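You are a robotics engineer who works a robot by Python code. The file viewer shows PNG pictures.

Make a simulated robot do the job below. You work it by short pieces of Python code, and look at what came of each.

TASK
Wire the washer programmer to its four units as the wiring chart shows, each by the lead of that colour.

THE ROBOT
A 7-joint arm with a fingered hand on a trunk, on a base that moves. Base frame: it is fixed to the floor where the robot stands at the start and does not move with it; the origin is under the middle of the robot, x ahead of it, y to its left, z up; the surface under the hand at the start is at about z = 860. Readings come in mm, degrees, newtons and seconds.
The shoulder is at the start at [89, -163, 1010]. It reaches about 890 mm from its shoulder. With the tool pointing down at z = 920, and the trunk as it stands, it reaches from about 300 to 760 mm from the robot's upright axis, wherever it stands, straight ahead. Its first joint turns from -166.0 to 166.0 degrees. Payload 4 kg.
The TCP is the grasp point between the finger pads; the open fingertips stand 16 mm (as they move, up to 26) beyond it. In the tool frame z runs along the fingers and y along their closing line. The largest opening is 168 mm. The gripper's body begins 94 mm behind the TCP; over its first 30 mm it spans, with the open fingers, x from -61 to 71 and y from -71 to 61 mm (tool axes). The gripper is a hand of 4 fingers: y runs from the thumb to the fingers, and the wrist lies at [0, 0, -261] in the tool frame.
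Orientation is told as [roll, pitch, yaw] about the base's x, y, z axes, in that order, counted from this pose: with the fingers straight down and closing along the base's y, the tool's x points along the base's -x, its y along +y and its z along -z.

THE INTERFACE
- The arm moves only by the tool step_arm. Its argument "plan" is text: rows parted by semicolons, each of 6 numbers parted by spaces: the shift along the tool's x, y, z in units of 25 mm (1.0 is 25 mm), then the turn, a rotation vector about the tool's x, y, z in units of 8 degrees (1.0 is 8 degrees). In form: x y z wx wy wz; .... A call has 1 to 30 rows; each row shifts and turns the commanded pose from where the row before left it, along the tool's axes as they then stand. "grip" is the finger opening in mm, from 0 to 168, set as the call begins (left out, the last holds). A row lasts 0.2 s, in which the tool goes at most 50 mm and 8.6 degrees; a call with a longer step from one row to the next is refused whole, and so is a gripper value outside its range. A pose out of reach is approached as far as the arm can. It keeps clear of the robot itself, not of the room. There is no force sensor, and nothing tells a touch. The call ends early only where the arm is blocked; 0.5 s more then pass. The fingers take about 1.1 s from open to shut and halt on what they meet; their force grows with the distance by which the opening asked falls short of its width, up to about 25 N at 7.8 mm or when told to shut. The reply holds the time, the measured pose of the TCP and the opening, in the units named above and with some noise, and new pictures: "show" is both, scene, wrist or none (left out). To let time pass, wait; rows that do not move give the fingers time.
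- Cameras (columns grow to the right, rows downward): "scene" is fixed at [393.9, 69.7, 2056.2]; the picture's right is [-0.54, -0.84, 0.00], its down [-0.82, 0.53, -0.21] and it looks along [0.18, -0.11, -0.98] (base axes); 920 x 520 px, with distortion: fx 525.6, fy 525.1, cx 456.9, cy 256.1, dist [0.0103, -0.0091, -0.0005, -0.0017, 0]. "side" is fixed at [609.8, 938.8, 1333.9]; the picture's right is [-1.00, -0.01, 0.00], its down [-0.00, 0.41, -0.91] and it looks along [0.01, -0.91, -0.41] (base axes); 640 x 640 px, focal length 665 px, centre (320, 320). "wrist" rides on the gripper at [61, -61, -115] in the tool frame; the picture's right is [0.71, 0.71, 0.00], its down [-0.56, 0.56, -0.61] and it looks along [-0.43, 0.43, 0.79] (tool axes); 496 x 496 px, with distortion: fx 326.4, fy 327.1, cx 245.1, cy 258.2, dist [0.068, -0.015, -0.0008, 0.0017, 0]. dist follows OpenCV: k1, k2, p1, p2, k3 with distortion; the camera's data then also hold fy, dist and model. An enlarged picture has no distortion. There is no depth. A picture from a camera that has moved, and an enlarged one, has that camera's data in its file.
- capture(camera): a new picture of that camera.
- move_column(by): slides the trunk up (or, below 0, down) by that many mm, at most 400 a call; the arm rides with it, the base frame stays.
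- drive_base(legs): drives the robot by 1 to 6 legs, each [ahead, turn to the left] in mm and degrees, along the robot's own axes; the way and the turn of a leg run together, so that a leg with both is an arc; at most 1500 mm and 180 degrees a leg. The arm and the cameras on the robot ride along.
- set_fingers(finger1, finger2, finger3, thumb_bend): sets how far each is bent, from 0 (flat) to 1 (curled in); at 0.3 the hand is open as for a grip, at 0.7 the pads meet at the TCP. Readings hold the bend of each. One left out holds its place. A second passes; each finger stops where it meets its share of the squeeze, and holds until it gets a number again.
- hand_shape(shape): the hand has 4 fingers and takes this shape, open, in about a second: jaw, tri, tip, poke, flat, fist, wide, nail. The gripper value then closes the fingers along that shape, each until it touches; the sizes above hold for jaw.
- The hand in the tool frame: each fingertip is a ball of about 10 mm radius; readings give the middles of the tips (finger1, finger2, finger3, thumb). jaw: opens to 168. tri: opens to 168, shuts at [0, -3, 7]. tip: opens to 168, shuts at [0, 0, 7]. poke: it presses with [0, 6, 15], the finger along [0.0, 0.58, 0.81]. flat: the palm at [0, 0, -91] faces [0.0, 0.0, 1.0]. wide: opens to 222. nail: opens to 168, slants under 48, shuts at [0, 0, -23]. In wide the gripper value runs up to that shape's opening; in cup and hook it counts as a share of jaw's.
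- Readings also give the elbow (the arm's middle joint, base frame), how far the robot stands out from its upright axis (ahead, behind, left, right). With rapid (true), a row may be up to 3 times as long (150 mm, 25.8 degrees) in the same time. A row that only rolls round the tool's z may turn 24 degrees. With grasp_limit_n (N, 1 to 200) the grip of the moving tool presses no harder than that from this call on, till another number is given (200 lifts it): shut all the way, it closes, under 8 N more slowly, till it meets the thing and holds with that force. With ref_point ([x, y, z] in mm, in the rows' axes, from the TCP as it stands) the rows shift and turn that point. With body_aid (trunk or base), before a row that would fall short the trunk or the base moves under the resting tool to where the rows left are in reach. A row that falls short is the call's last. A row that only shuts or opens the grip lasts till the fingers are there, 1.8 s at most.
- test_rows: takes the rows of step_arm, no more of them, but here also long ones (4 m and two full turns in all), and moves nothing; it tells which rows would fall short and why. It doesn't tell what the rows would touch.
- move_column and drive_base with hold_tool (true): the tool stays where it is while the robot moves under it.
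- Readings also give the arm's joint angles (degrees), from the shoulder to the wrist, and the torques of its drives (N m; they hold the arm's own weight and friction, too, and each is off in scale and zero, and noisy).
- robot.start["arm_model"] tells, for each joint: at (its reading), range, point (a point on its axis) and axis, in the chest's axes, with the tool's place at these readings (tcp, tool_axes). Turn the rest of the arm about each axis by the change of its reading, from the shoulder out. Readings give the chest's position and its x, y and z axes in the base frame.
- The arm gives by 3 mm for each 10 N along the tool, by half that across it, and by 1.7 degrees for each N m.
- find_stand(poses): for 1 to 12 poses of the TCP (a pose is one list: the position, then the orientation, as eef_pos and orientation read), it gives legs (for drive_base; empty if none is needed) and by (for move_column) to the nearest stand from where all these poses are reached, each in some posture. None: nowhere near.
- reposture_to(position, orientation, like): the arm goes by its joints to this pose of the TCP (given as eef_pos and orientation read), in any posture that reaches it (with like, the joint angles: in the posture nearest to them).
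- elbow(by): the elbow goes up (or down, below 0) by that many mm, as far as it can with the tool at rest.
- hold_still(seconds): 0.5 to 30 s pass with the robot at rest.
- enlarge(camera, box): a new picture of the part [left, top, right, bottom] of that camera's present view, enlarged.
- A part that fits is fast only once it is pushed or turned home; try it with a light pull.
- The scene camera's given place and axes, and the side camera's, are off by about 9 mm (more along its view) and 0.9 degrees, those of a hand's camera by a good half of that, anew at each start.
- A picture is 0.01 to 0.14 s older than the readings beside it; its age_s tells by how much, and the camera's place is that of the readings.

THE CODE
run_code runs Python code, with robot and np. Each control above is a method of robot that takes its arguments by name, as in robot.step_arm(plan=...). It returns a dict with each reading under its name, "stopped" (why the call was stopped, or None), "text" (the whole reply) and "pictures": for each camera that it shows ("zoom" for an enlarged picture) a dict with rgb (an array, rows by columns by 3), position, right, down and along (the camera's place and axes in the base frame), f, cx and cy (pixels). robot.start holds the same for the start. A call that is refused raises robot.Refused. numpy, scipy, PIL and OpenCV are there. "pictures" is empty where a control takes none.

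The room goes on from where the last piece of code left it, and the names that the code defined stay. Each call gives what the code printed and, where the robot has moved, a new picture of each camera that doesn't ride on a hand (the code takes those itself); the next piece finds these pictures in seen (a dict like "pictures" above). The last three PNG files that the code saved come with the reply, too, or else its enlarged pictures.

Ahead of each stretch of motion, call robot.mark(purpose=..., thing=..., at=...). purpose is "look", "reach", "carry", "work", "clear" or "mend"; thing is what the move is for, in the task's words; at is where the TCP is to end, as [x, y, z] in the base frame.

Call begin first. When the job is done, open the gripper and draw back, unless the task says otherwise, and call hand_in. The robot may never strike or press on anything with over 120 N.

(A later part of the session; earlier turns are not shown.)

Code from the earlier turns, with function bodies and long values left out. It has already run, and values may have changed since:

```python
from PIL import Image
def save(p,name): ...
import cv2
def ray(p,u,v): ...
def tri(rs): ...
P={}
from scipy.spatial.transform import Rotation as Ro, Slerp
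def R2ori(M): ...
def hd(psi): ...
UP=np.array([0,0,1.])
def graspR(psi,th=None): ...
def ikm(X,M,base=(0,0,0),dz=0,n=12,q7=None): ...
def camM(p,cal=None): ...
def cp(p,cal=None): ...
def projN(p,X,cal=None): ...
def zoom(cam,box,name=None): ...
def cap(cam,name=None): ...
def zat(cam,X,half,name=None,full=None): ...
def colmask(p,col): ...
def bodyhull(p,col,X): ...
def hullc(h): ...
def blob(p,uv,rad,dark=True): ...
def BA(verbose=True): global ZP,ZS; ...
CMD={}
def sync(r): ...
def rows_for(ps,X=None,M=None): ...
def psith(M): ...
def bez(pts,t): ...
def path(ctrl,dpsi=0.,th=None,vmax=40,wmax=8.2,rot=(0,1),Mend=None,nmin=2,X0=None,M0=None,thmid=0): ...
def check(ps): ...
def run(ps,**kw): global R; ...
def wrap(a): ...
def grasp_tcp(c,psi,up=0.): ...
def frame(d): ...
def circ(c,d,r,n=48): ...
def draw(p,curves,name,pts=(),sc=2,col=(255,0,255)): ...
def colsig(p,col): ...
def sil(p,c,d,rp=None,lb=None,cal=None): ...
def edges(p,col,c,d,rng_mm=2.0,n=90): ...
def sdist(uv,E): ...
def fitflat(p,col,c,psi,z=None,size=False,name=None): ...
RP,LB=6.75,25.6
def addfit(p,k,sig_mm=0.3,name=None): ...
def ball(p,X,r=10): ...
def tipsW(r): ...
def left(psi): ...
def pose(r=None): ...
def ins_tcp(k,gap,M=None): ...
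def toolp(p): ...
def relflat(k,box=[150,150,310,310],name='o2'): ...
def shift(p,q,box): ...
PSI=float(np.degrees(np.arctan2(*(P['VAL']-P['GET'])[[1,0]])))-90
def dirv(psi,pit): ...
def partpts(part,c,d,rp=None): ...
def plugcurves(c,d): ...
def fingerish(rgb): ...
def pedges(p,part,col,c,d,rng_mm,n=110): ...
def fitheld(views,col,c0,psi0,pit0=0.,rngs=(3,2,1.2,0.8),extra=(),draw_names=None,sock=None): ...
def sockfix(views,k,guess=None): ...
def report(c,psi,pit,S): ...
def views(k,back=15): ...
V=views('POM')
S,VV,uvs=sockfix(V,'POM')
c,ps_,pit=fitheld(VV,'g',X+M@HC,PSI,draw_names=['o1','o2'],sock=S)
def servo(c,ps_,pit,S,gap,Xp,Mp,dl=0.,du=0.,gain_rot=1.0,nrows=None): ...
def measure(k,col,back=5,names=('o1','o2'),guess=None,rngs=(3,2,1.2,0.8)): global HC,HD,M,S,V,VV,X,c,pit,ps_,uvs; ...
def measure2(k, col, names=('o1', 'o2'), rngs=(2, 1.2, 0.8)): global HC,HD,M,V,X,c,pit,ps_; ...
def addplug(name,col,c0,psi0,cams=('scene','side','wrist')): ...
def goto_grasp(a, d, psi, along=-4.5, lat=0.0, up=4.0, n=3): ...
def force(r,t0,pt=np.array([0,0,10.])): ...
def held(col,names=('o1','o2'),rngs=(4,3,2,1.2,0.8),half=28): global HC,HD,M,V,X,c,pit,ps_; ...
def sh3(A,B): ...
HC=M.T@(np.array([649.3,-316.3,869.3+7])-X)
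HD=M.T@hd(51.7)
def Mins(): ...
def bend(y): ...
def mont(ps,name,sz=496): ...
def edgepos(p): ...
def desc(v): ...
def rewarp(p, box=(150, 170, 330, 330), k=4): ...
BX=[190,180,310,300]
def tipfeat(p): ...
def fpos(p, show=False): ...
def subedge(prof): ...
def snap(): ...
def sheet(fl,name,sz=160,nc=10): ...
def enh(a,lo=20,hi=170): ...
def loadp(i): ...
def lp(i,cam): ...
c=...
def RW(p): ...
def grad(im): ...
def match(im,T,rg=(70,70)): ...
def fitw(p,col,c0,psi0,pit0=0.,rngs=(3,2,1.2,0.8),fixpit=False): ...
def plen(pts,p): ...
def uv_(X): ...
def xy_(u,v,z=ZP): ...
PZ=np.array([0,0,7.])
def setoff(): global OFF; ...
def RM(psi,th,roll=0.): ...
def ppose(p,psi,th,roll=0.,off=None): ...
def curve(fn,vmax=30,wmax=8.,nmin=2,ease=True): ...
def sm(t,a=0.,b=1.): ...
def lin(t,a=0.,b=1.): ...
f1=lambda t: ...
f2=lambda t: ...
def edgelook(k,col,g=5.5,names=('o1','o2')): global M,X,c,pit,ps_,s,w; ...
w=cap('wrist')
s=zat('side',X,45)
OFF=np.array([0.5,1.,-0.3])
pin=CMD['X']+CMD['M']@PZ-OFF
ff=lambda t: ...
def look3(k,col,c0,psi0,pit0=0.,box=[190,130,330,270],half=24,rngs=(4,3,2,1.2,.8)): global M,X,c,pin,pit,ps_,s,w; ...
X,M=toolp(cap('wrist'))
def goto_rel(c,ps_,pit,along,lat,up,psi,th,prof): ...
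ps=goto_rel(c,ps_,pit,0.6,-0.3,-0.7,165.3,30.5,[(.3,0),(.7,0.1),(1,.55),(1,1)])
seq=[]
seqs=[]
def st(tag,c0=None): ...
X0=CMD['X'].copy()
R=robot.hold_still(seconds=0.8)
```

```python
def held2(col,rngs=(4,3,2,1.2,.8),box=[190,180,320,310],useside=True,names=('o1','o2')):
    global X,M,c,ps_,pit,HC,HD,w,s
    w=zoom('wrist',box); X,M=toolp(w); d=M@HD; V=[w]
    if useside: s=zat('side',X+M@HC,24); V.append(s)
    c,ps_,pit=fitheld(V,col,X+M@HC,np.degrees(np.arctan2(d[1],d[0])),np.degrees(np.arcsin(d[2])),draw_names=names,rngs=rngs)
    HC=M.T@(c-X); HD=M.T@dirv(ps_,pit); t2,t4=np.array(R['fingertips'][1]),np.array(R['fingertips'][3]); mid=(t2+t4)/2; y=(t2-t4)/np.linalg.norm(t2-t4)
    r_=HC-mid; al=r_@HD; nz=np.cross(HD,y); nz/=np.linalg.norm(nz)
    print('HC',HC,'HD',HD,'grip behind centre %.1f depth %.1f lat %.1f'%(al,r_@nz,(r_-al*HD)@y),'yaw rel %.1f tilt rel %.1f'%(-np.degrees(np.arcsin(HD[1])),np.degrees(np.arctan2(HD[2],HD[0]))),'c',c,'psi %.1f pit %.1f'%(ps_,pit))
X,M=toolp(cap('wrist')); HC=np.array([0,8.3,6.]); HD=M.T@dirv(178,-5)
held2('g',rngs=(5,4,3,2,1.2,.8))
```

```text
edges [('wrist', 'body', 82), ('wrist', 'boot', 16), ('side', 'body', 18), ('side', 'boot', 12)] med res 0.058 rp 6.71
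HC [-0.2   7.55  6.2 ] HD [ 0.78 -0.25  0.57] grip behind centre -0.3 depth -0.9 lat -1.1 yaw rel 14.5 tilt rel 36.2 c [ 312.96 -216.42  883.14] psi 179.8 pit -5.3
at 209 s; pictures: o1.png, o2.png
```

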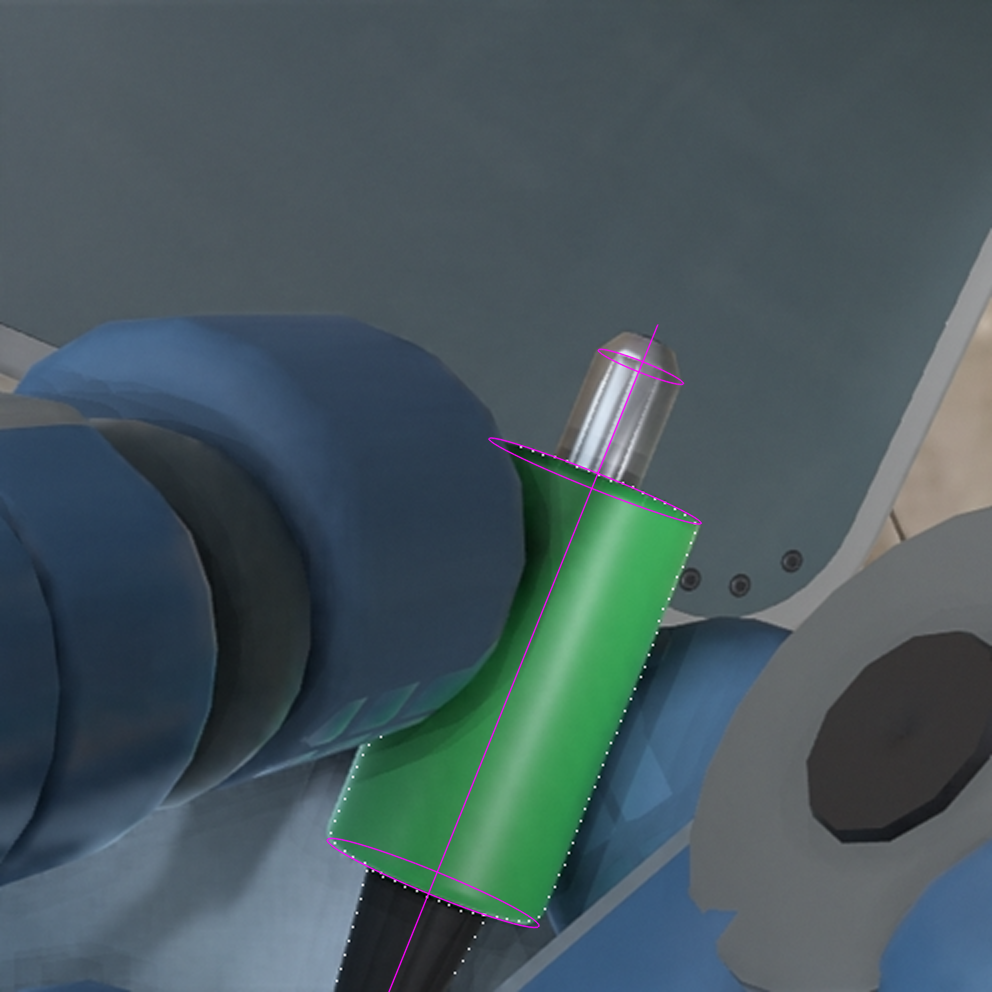

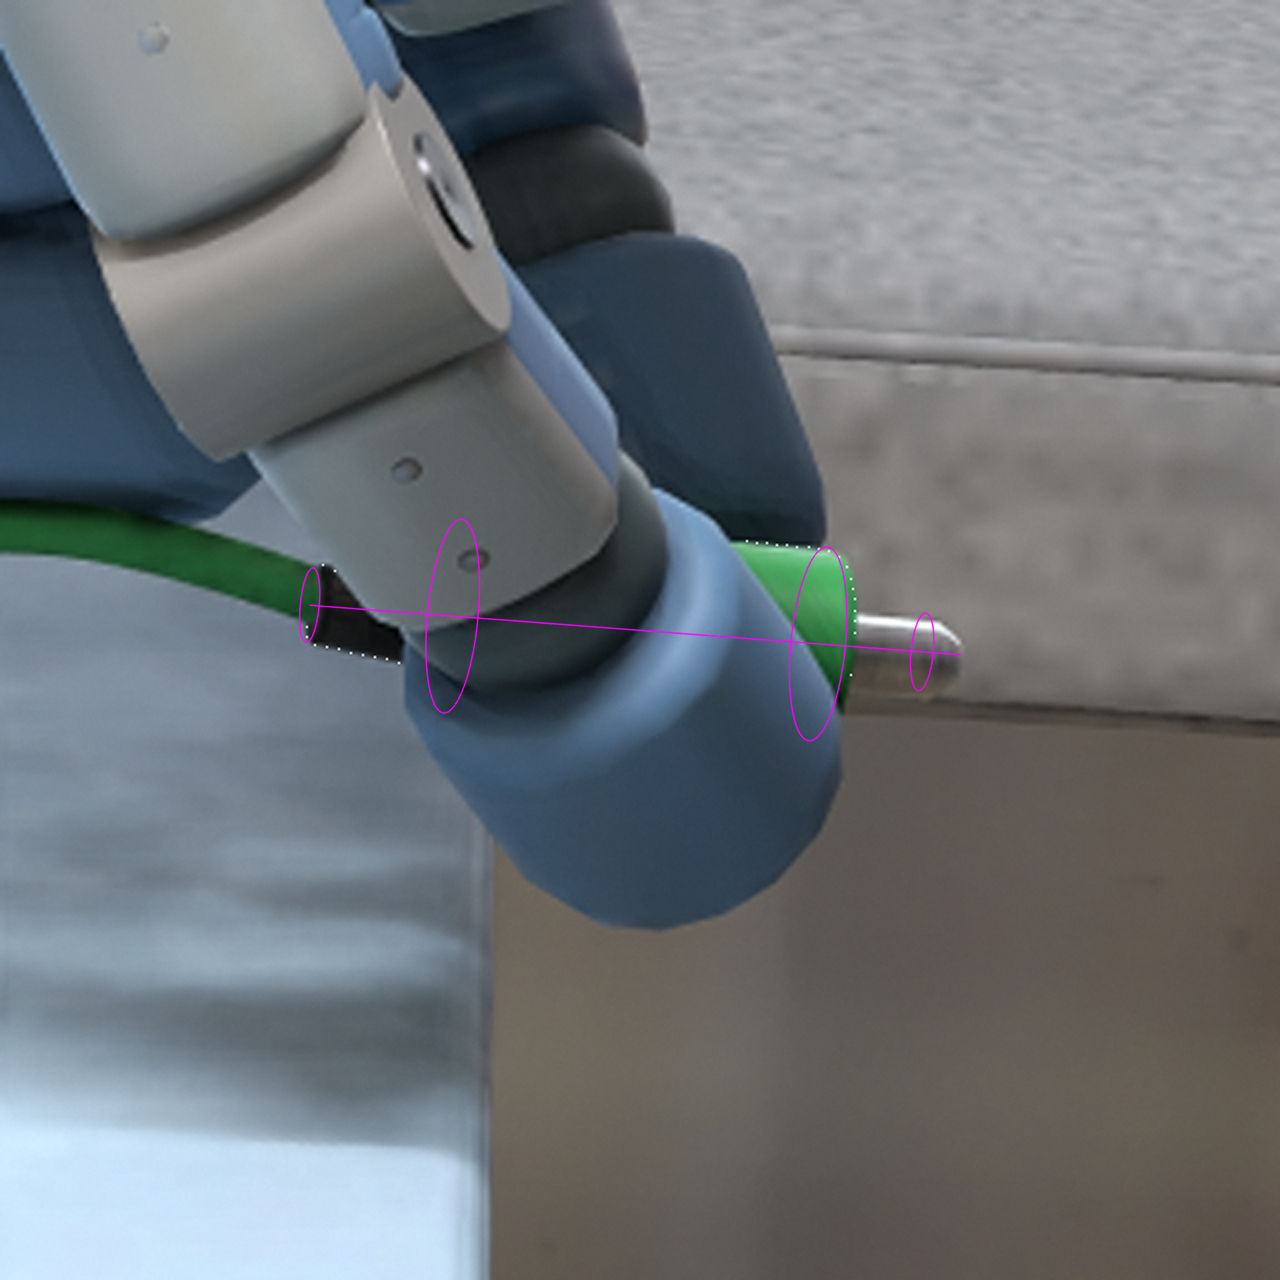

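```python
def carry(k,gap=18,via=None,vmax=35,rot=(0.05,0.85),ccw=False,up=45):
    Mi=Mins(); p1,t1=psith(Mi); p0=psith(CMD['M'])[0]; dps=wrap(p1-p0)
    if not ccw and dps>30: dps-=360
    if ccw and dps<-30: dps+=360
    Xe=ins_tcp(k,gap,Mi)+OFF; X0=CMD['X']
    ctrl=[X0+UP*up+(Xe-X0)*[.15,.15,0]]+([] if via is None else via)+[Xe-hd(PSI)*90+UP*15,Xe]
    return path(ctrl,dpsi=dps,th=t1,vmax=vmax,rot=rot,Mend=Mi)
OFF=np.array([1.,1.,-0.3])
ps=carry('POM'); print(len(ps),check(ps)[:300],ps[-1][0],psith(ps[-1][1]))
print(np.array([np.r_[uv_(p[0]),p[0][2],psith(p[1])] for p in ps[::3]]).round())
```

```text
27 every row is in reach
fingertips at the last pose, as now bent (base frame): [[603.0, -314.0, 935.0], [642.0, -359.0, 898.0], [619.0, -322.0, 915.0], [653.0, -332.0, 903.0]] [ 648.8  -335.75  907.03] (np.float64(-26.879833875771304), np.float64(35.982250953047995))
[[  5. 447. 894. 164.  31.]
 [ 29. 444. 904. 140.  31.]
 [ 60. 439. 911. 116.  32.]
 [ 96. 435. 916.  93.  33.]
 [136. 429. 919.  69.  33.]
 [177. 424. 920.  45.  34.]
 [219. 419. 919.  21.  35.]
 [259. 415. 917.  -2.  35.]
 [297. 412. 913. -26.  36.]]
at 209 s; pictures: scene, side
```

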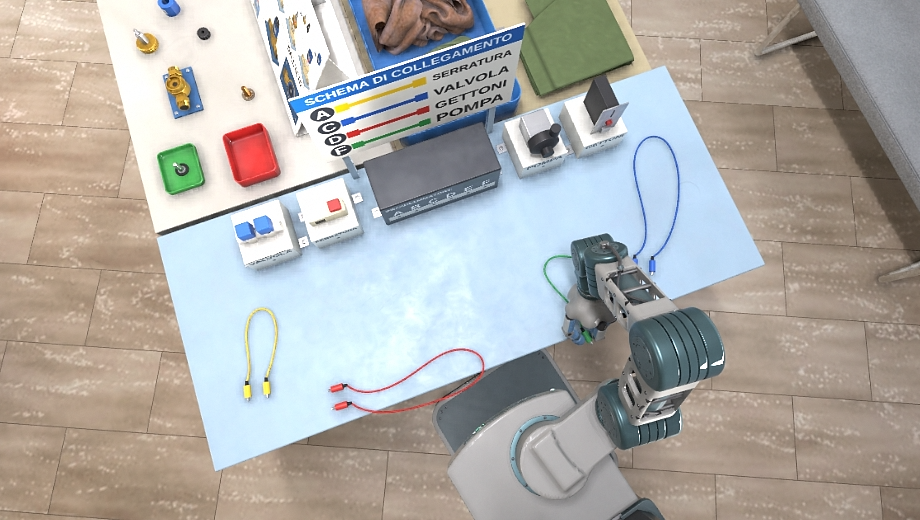

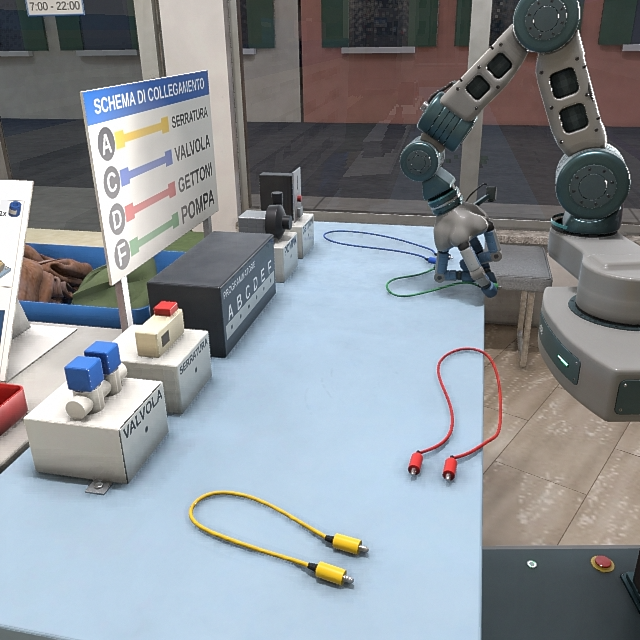

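```python
robot.mark(purpose='carry',thing='green plug to POMPA',at=ps[-1][0].round().tolist())
run(ps); print(R['fingertips'])
def views(k,back=15):
    w=zoom('wrist',[200,160,340,300]); s=zat('side',P[k]-hd(PSI)*(back+12),28); return [w,s]
try: e=measure('POM','g',back=15,rngs=(5,4,3,2,1.2,.8)); print(e)
except Exception as ex: print(ex); save(V[0],'o1.png'); save(V[1],'o2.png')
```

```text
t 215.0 pos [647.1, -336.6, 907.5] err [-1.7, -0.85, 0.47] [0.03, 0.18, 0.08] q [37.0, 3.8, 12.2, 135.0, -8.8, -2.1, 78.9] stopped None
[[-22.9, -0.3, -52.0], [-0.4, 22.7, 9.5], [-20.4, 0.8, -25.2], [0.1, -5.7, 3.7]]
socket POM [ 687.25 -351.2   902.75] miss [0.05 0.05] vs P [-0.13  2.54  0.69] [array([311.4,  80.4]), array([172. , 307.7])]
edges [('wrist', 'body', 63), ('wrist', 'boot', 4), ('side', 'body', 36), ('side', 'boot', 20)] med res 0.092 rp 6.71
tip rel socket: along -18.65 left 0.86 up 4.51 | yaw 5.6 pitch 7.1
in tool [0.71 6.45 3.7 ] [ 0.83 -0.34  0.45]
[-18.03   4.85   4.51]
at 215 s; pictures: scene, side, o1.png, o2.png
```

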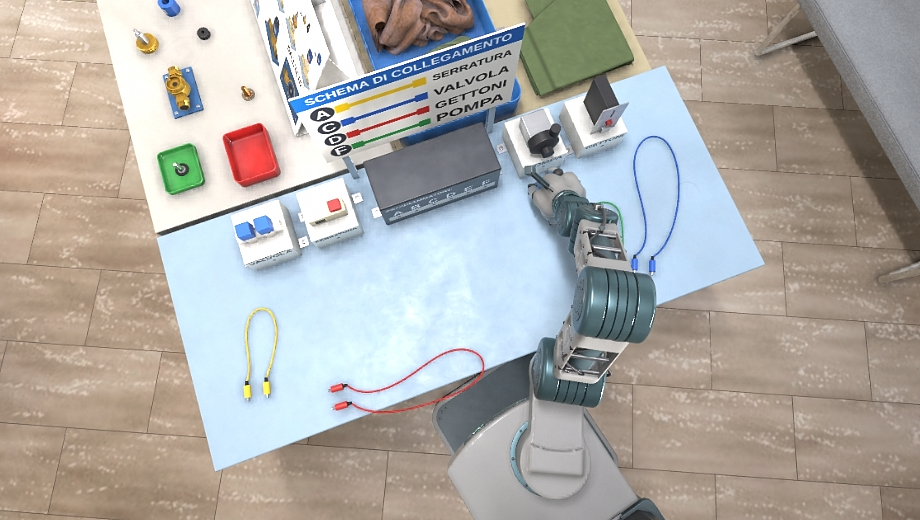

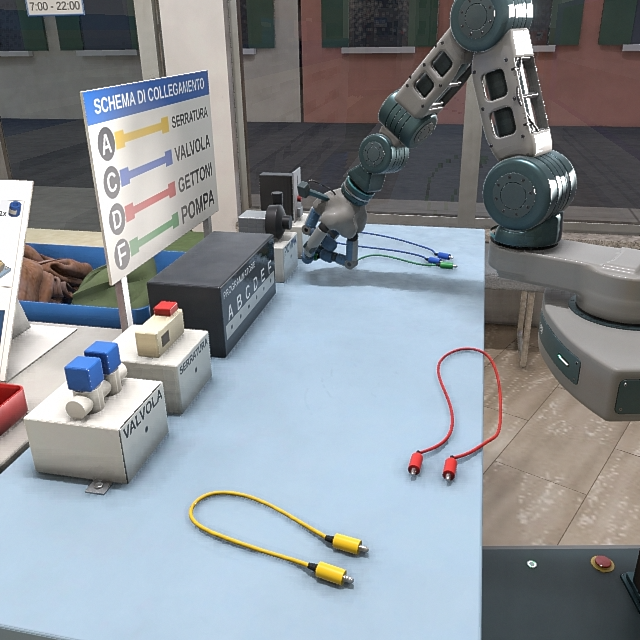

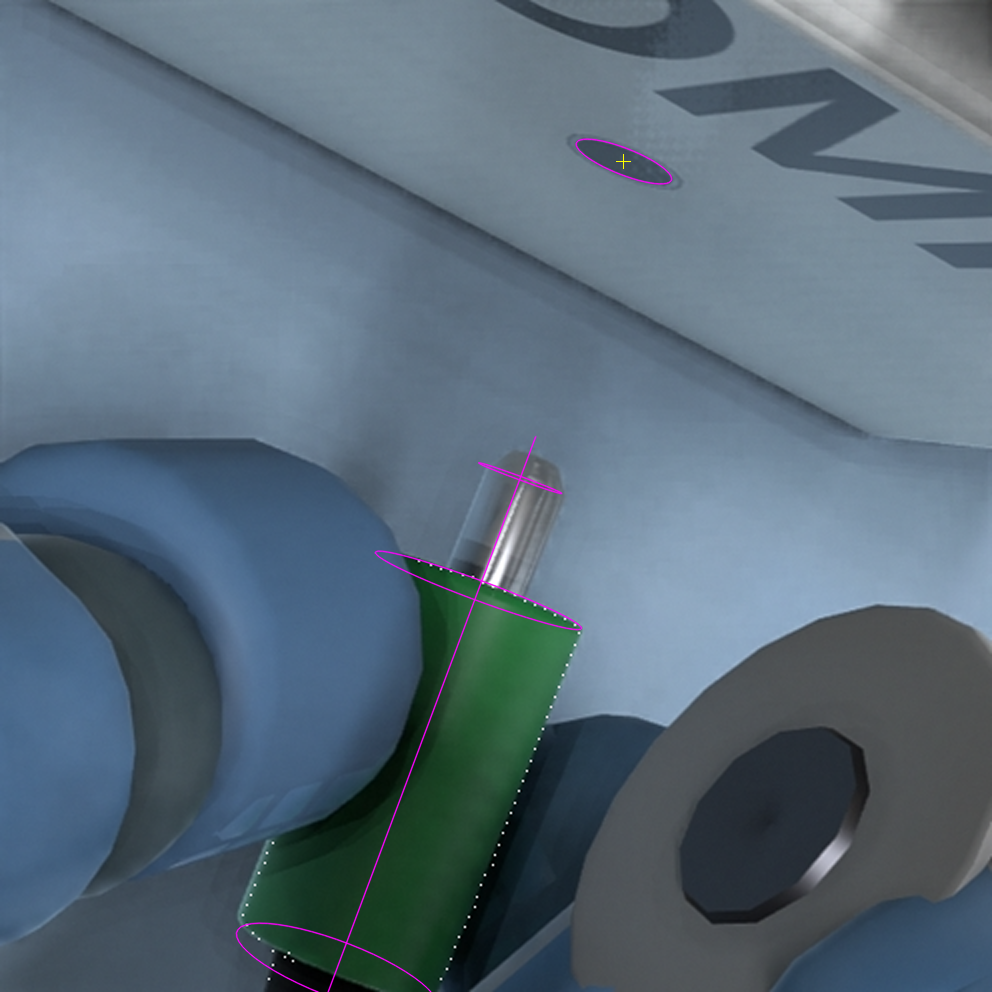

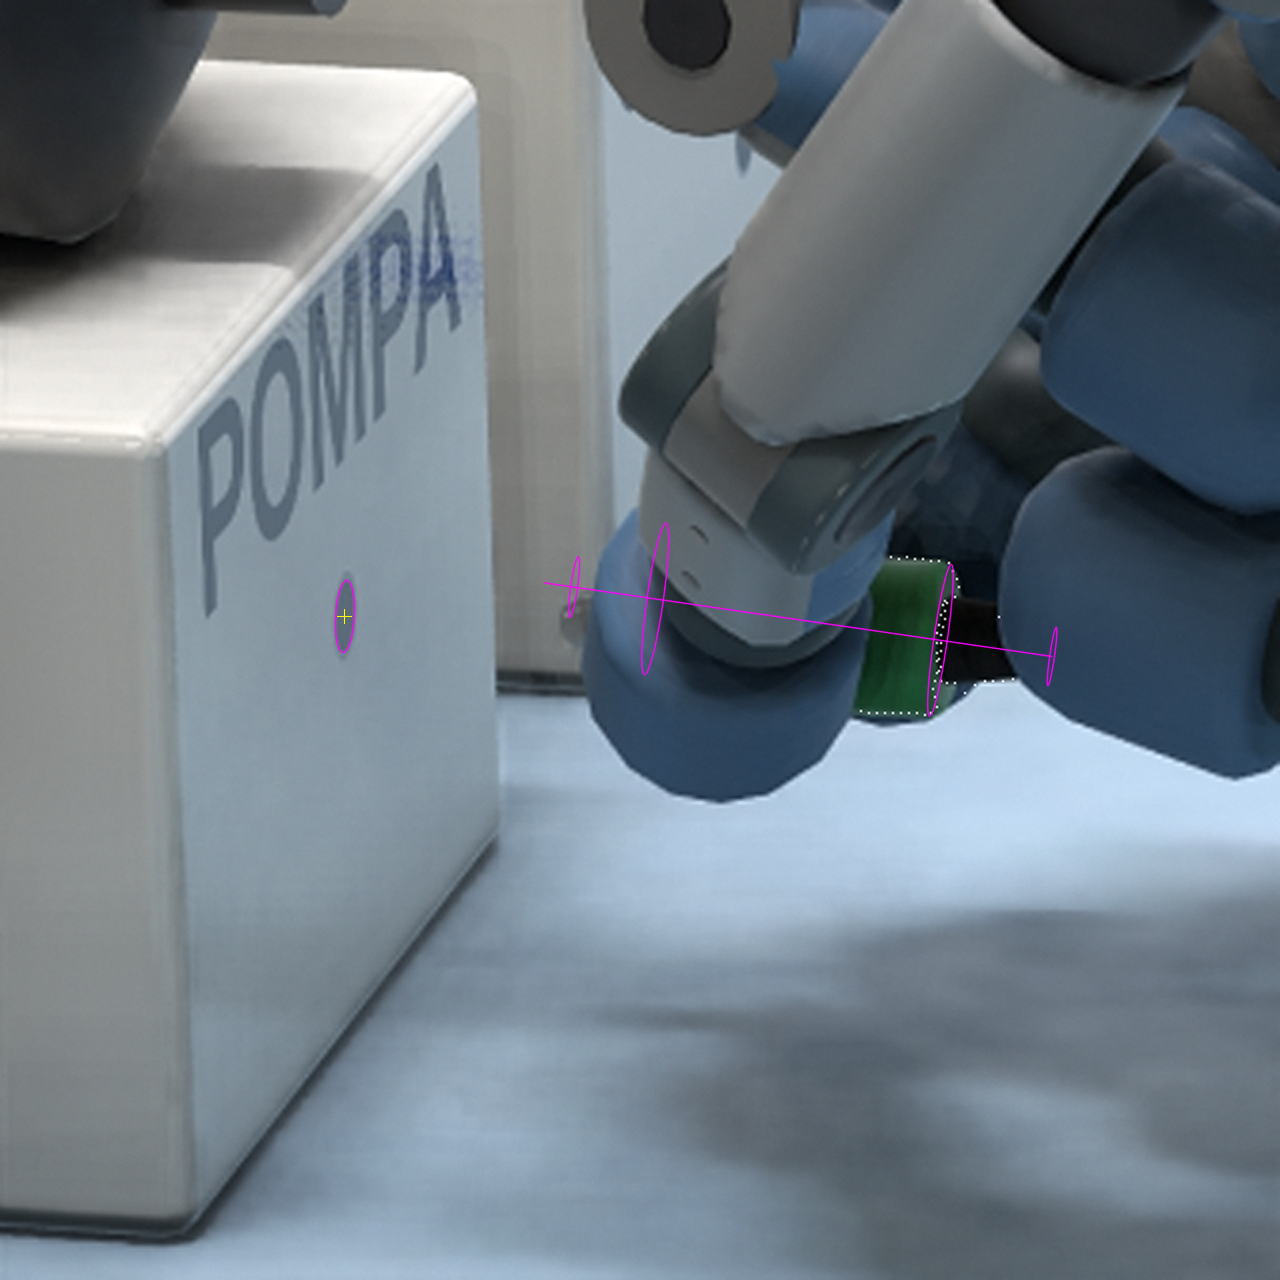

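```python
HC=np.array([-0.2,7.55,6.2]); HD=np.array([0.78,-0.25,0.57]); HD/=np.linalg.norm(HD)
X,M=toolp(V[0]); c=X+M@HC; dv=M@HD; ps_=np.degrees(np.arctan2(dv[1],dv[0])); pit=np.degrees(np.arcsin(dv[2])); report(c,ps_,pit,S)
for p,nm in zip(VV,('o1','o2')): draw(p,plugcurves(c,dv)+[circ(S,hd(PSI),3.2)],nm,pts=[S])
T,e=tri([ray(cp(VV[0]),536/2,450/2),ray(cp(VV[1]),560/2,620/2)]); d=T-S; print(e,d@hd(PSI),d@left(PSI),d[2])
```

```text
tip rel socket: along -17.92 left -2.56 up -0.97 | yaw 0.0 pitch -0.2
[0.27557764607016644, 0.27557764607023816] -19.023505029327005 -2.078475975008646 0.0044761184516346475
at 215 s; pictures: o1.png, o2.png
```

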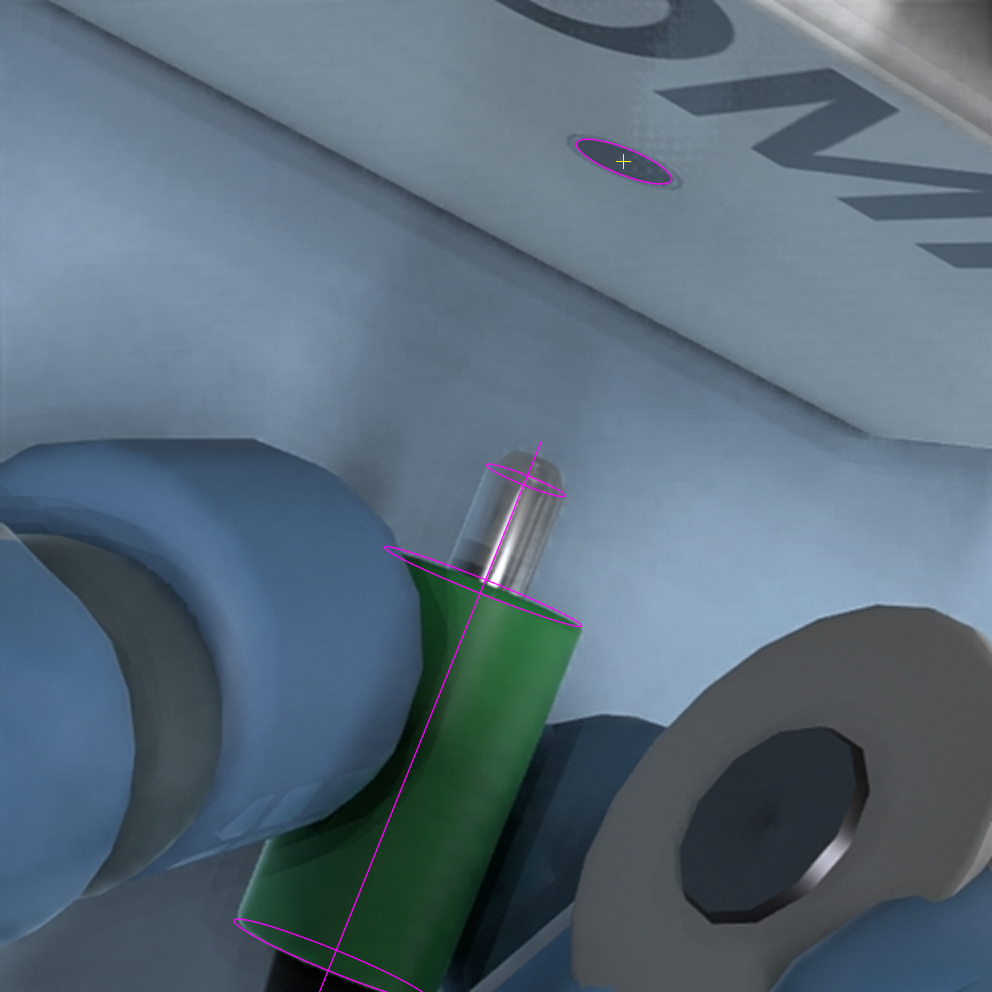

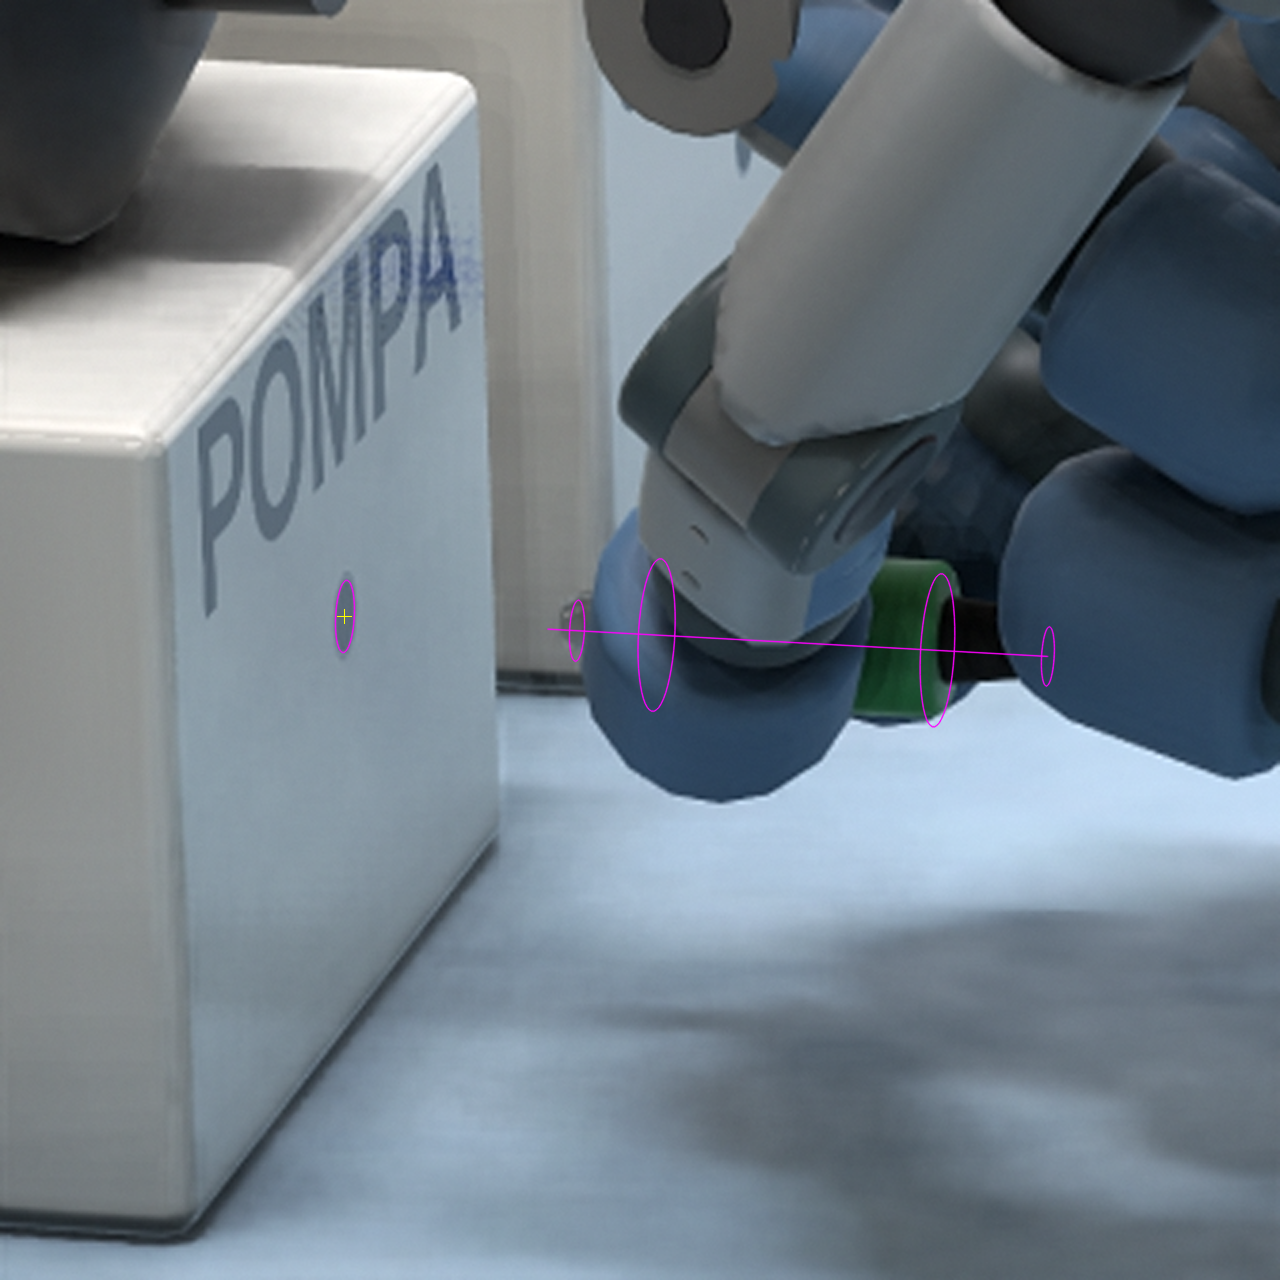

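```python
HC=HC+M.T@(left(PSI)*0.45+UP*0.95); LPIN=9.2
def align(k,back=5,box=[200,160,340,300],names=('o1','o2'),guess=None):
    global V,S,VV,uvs,X,M,c,ps_,pit
    V=[zoom('wrist',box),zat('side',P[k]-hd(PSI)*(back+12),22)]; S,VV,uvs=sockfix(V,k,guess); X,M=toolp(V[0]); c=X+M@HC; dv=M@HD
    ps_=np.degrees(np.arctan2(dv[1],dv[0])); pit=np.degrees(np.arcsin(dv[2])); report(c,ps_,pit,S)
    for p,nm in zip(VV,names): draw(p,plugcurves(c,dv)+[circ(S,hd(PSI),3.2)],nm,pts=[S])
X0=CMD['X'].copy(); n_=hd(PSI); l_=left(PSI)
run([(X0+n_*6+l_*1.6,CMD['M']),(X0+n_*12.5+l_*2.1,CMD['M']),(X0+n_*15.5+l_*2.1,CMD['M'])])
align('POM')
```

```text
t 215.9 pos [662.7, -336.6, 906.3] err [-1.69, 0.43, -0.73] [0.03, 0.18, 0.18] q [35.6, 3.7, 14.3, 131.9, -7.9, -1.3, 80.2] stopped None
socket POM [ 687.58 -357.09  899.85] miss [0.25 0.25] vs P [ 0.19 -3.35 -2.21] [array([305.1, 210.6]), array([206.2, 325.2])]
tip rel socket: along -4.14 left 6.21 up 3.60 | yaw 0.1 pitch -0.1
at 216 s; pictures: scene, side, o1.png, o2.png
```

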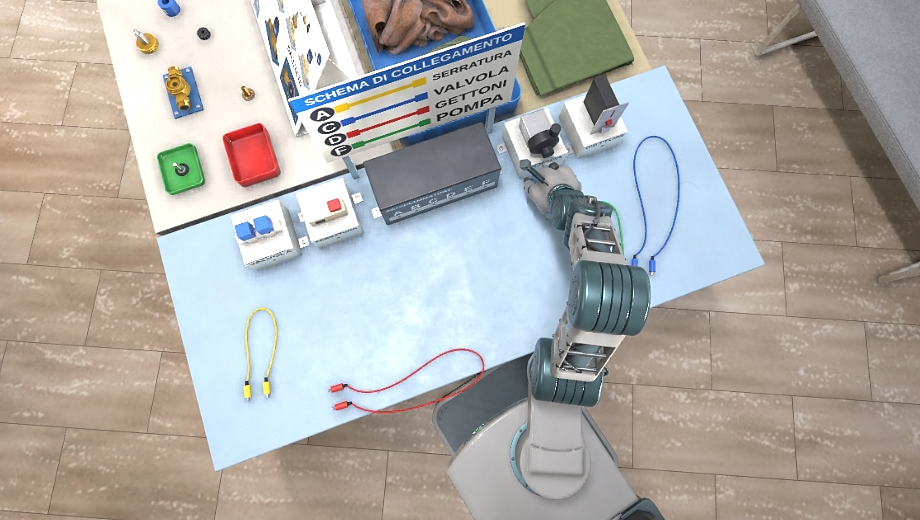

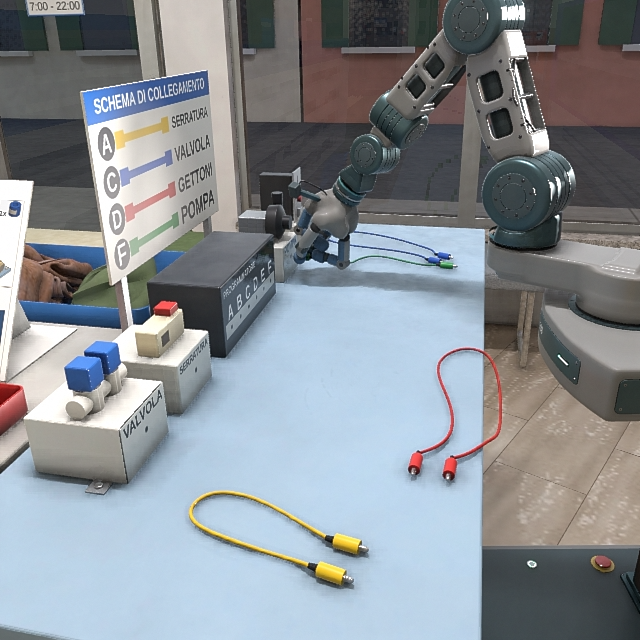

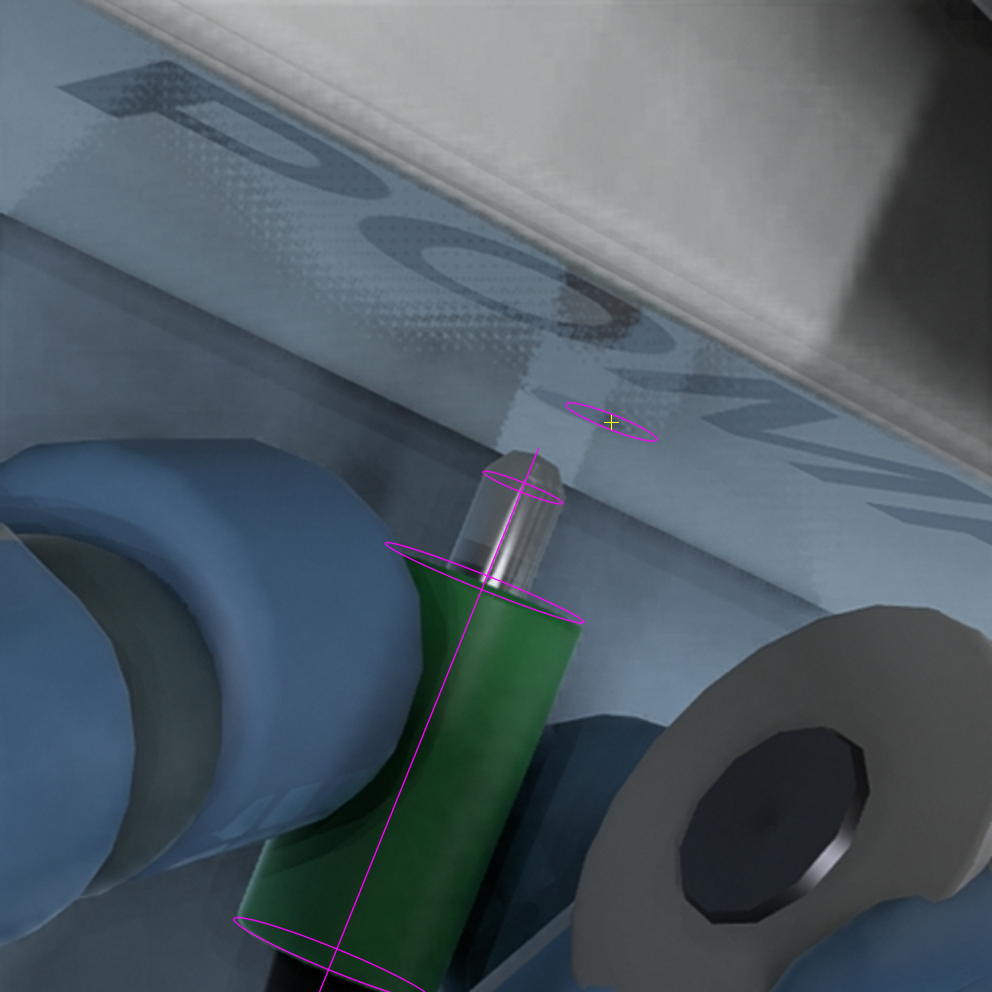

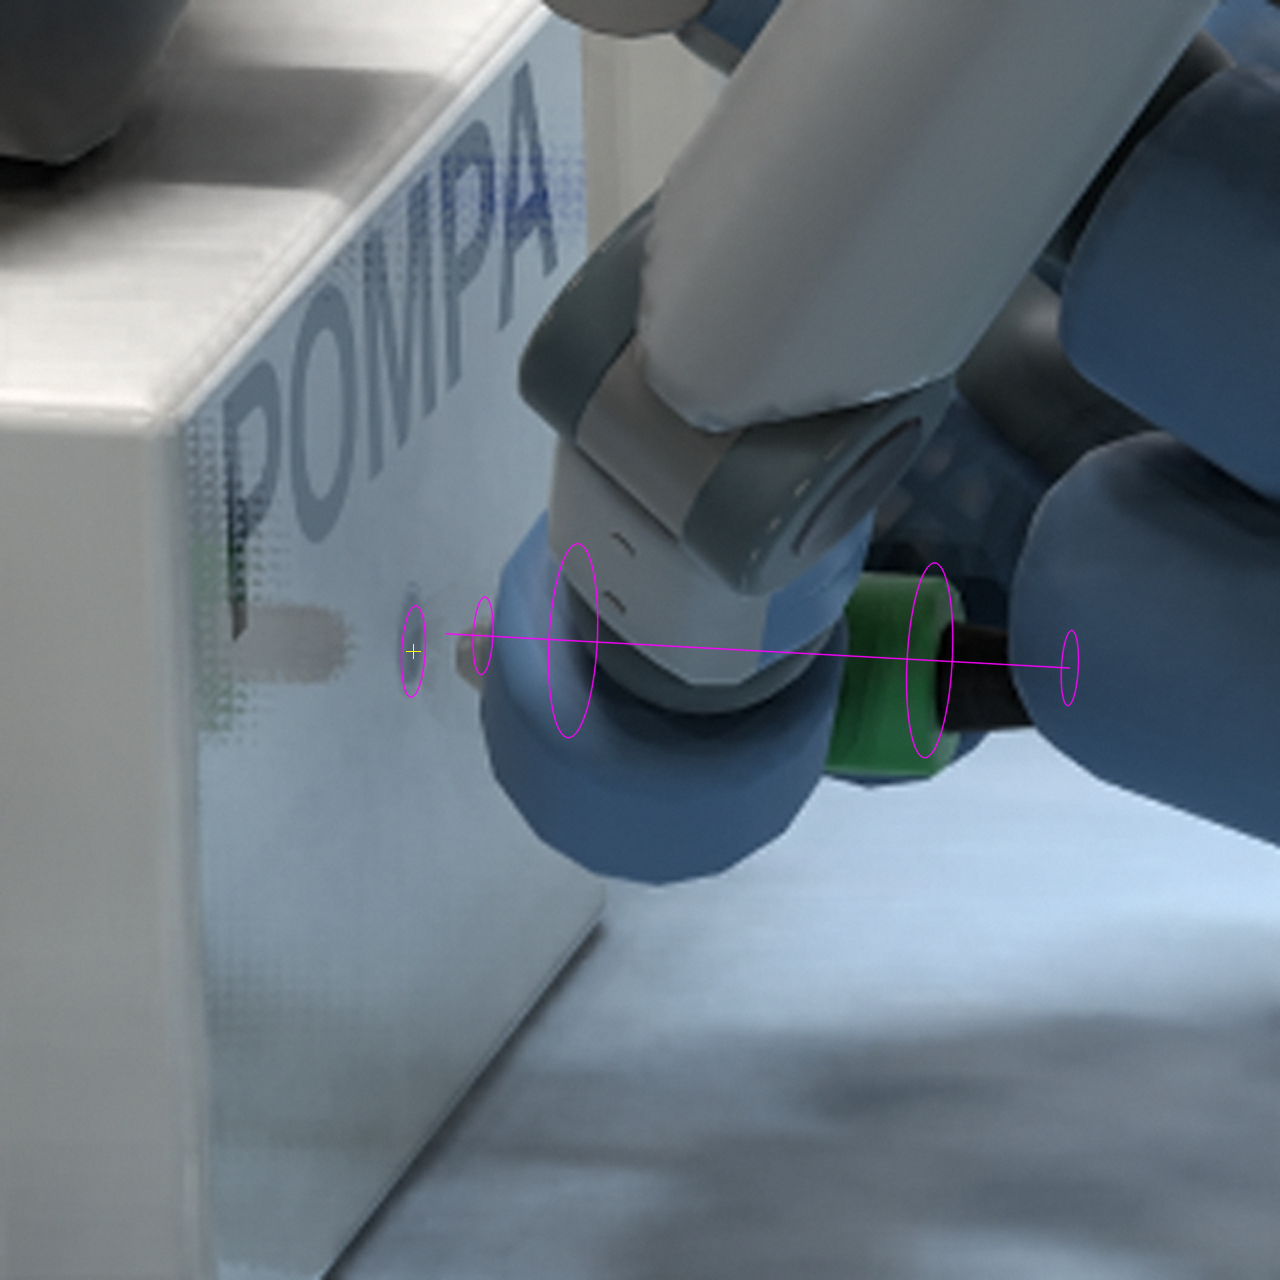

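```python
def close2(k,tipw=None,hw=14,hs=8,back=3):
    global V,X,M
    f=cap('wrist'); X,M=toolp(f); tip=X+M@(HC+HD*(LB/2+LPIN)); ctr=tip+hd(PSI)*1.5
    u,v=projN(dict(f,dist=None),ctr)[0]; w=zoom('wrist',[u-hw*1.6,v-hw*1.6,u+hw*1.6,v+hw*1.6]); s=zat('side',P[k]-hd(PSI)*back,hs); V=[w,s]
    ims=[]
    for p in V:
        a=p['rgb'].astype(float); l,h=np.percentile(a,[1,99]); a=np.clip((a-l)/(h-l)*255,0,255).astype('uint8'); a=cv2.resize(a,(900,900),interpolation=cv2.INTER_CUBIC); ims.append(a)
    im=np.ascontiguousarray(np.hstack(ims))
    for x in range(0,1800,100): cv2.line(im,(x,0),(x,10),(255,255,0),1); cv2.putText(im,str(x%900),(x+2,22),0,.4,(255,255,0))
    for y in range(100,900,100):
        for x in(0,900): cv2.line(im,(x,y),(x+10,y),(255,255,0),1); cv2.putText(im,str(y),(x+12,y+4),0,.4,(255,255,0))
    Image.fromarray(im).save('o1.png')
def T2(a,b):
    k0=V[0]['rgb'].shape[0]/900; k1=V[1]['rgb'].shape[0]/900
    return tri([ray(cp(V[0]),a[0]*k0-.5,a[1]*k0-.5),ray(cp(V[1]),b[0]*k1-.5,b[1]*k1-.5)])
def rel(hw,hs,tw,ts):
    H,e1=T2(hw,hs); T,e2=T2(tw,ts); d=T-H; o=np.array([d@hd(PSI),d@left(PSI),d[2]]); print('tip-hole along %.2f left %.2f up %.2f'%tuple(o),np.round([e1[0],e2[0]],2),H); return o
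close2('POM')
```

```text
at 216 s; pictures: o1.png
```

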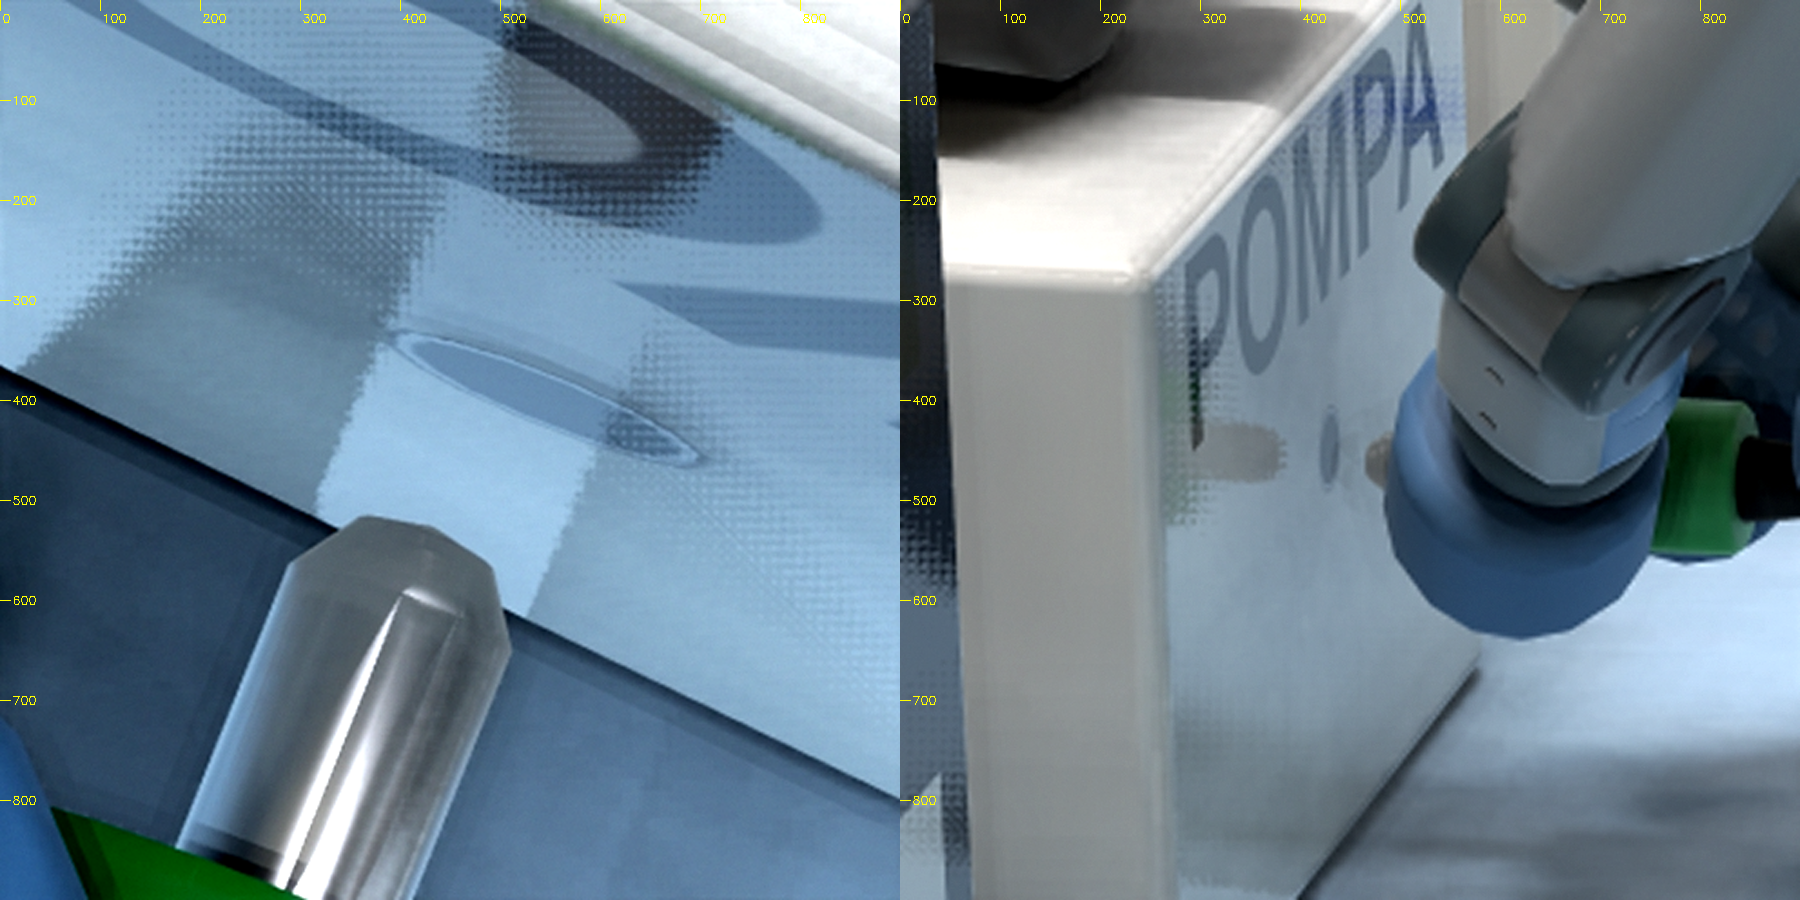

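```python
o=rel((547,398),(429,448),(432,526),(465,462))
```

```text
tip-hole along -3.65 left 1.09 up -0.77 [0.37 0.37] [ 687.71 -353.16  902.19]
at 216 s; pictures: none, as the robot has not moved
```

```python
TQb=np.array(R['joint torques']); X0=CMD['X'].copy(); cor=-l_*1.1+UP*0.8
robot.mark(purpose='work',thing='green plug into POMPA',at=(X0+n_*14+cor).round().tolist())
run([(X0+n_*2+cor,CMD['M']),(X0+n_*4.5+cor,CMD['M']),(X0+n_*6.5+cor,CMD['M'])]); print(force(R,TQb),R['fingertips'])
close2('POM',hw=24)
```

```text
t 216.8 pos [668.9, -338.7, 907.7] err [-1.6, 0.8, -0.13] [0.03, 0.18, 0.18] q [35.4, 3.7, 15.0, 130.5, -7.8, -0.6, 80.4] stopped None
[-2.1  0.3 -0.2] [[-22.9, -0.3, -52.0], [-0.4, 22.7, 9.5], [-20.4, 0.8, -25.2], [0.1, -5.7, 3.7]]
at 217 s; pictures: scene, side, o1.png
```

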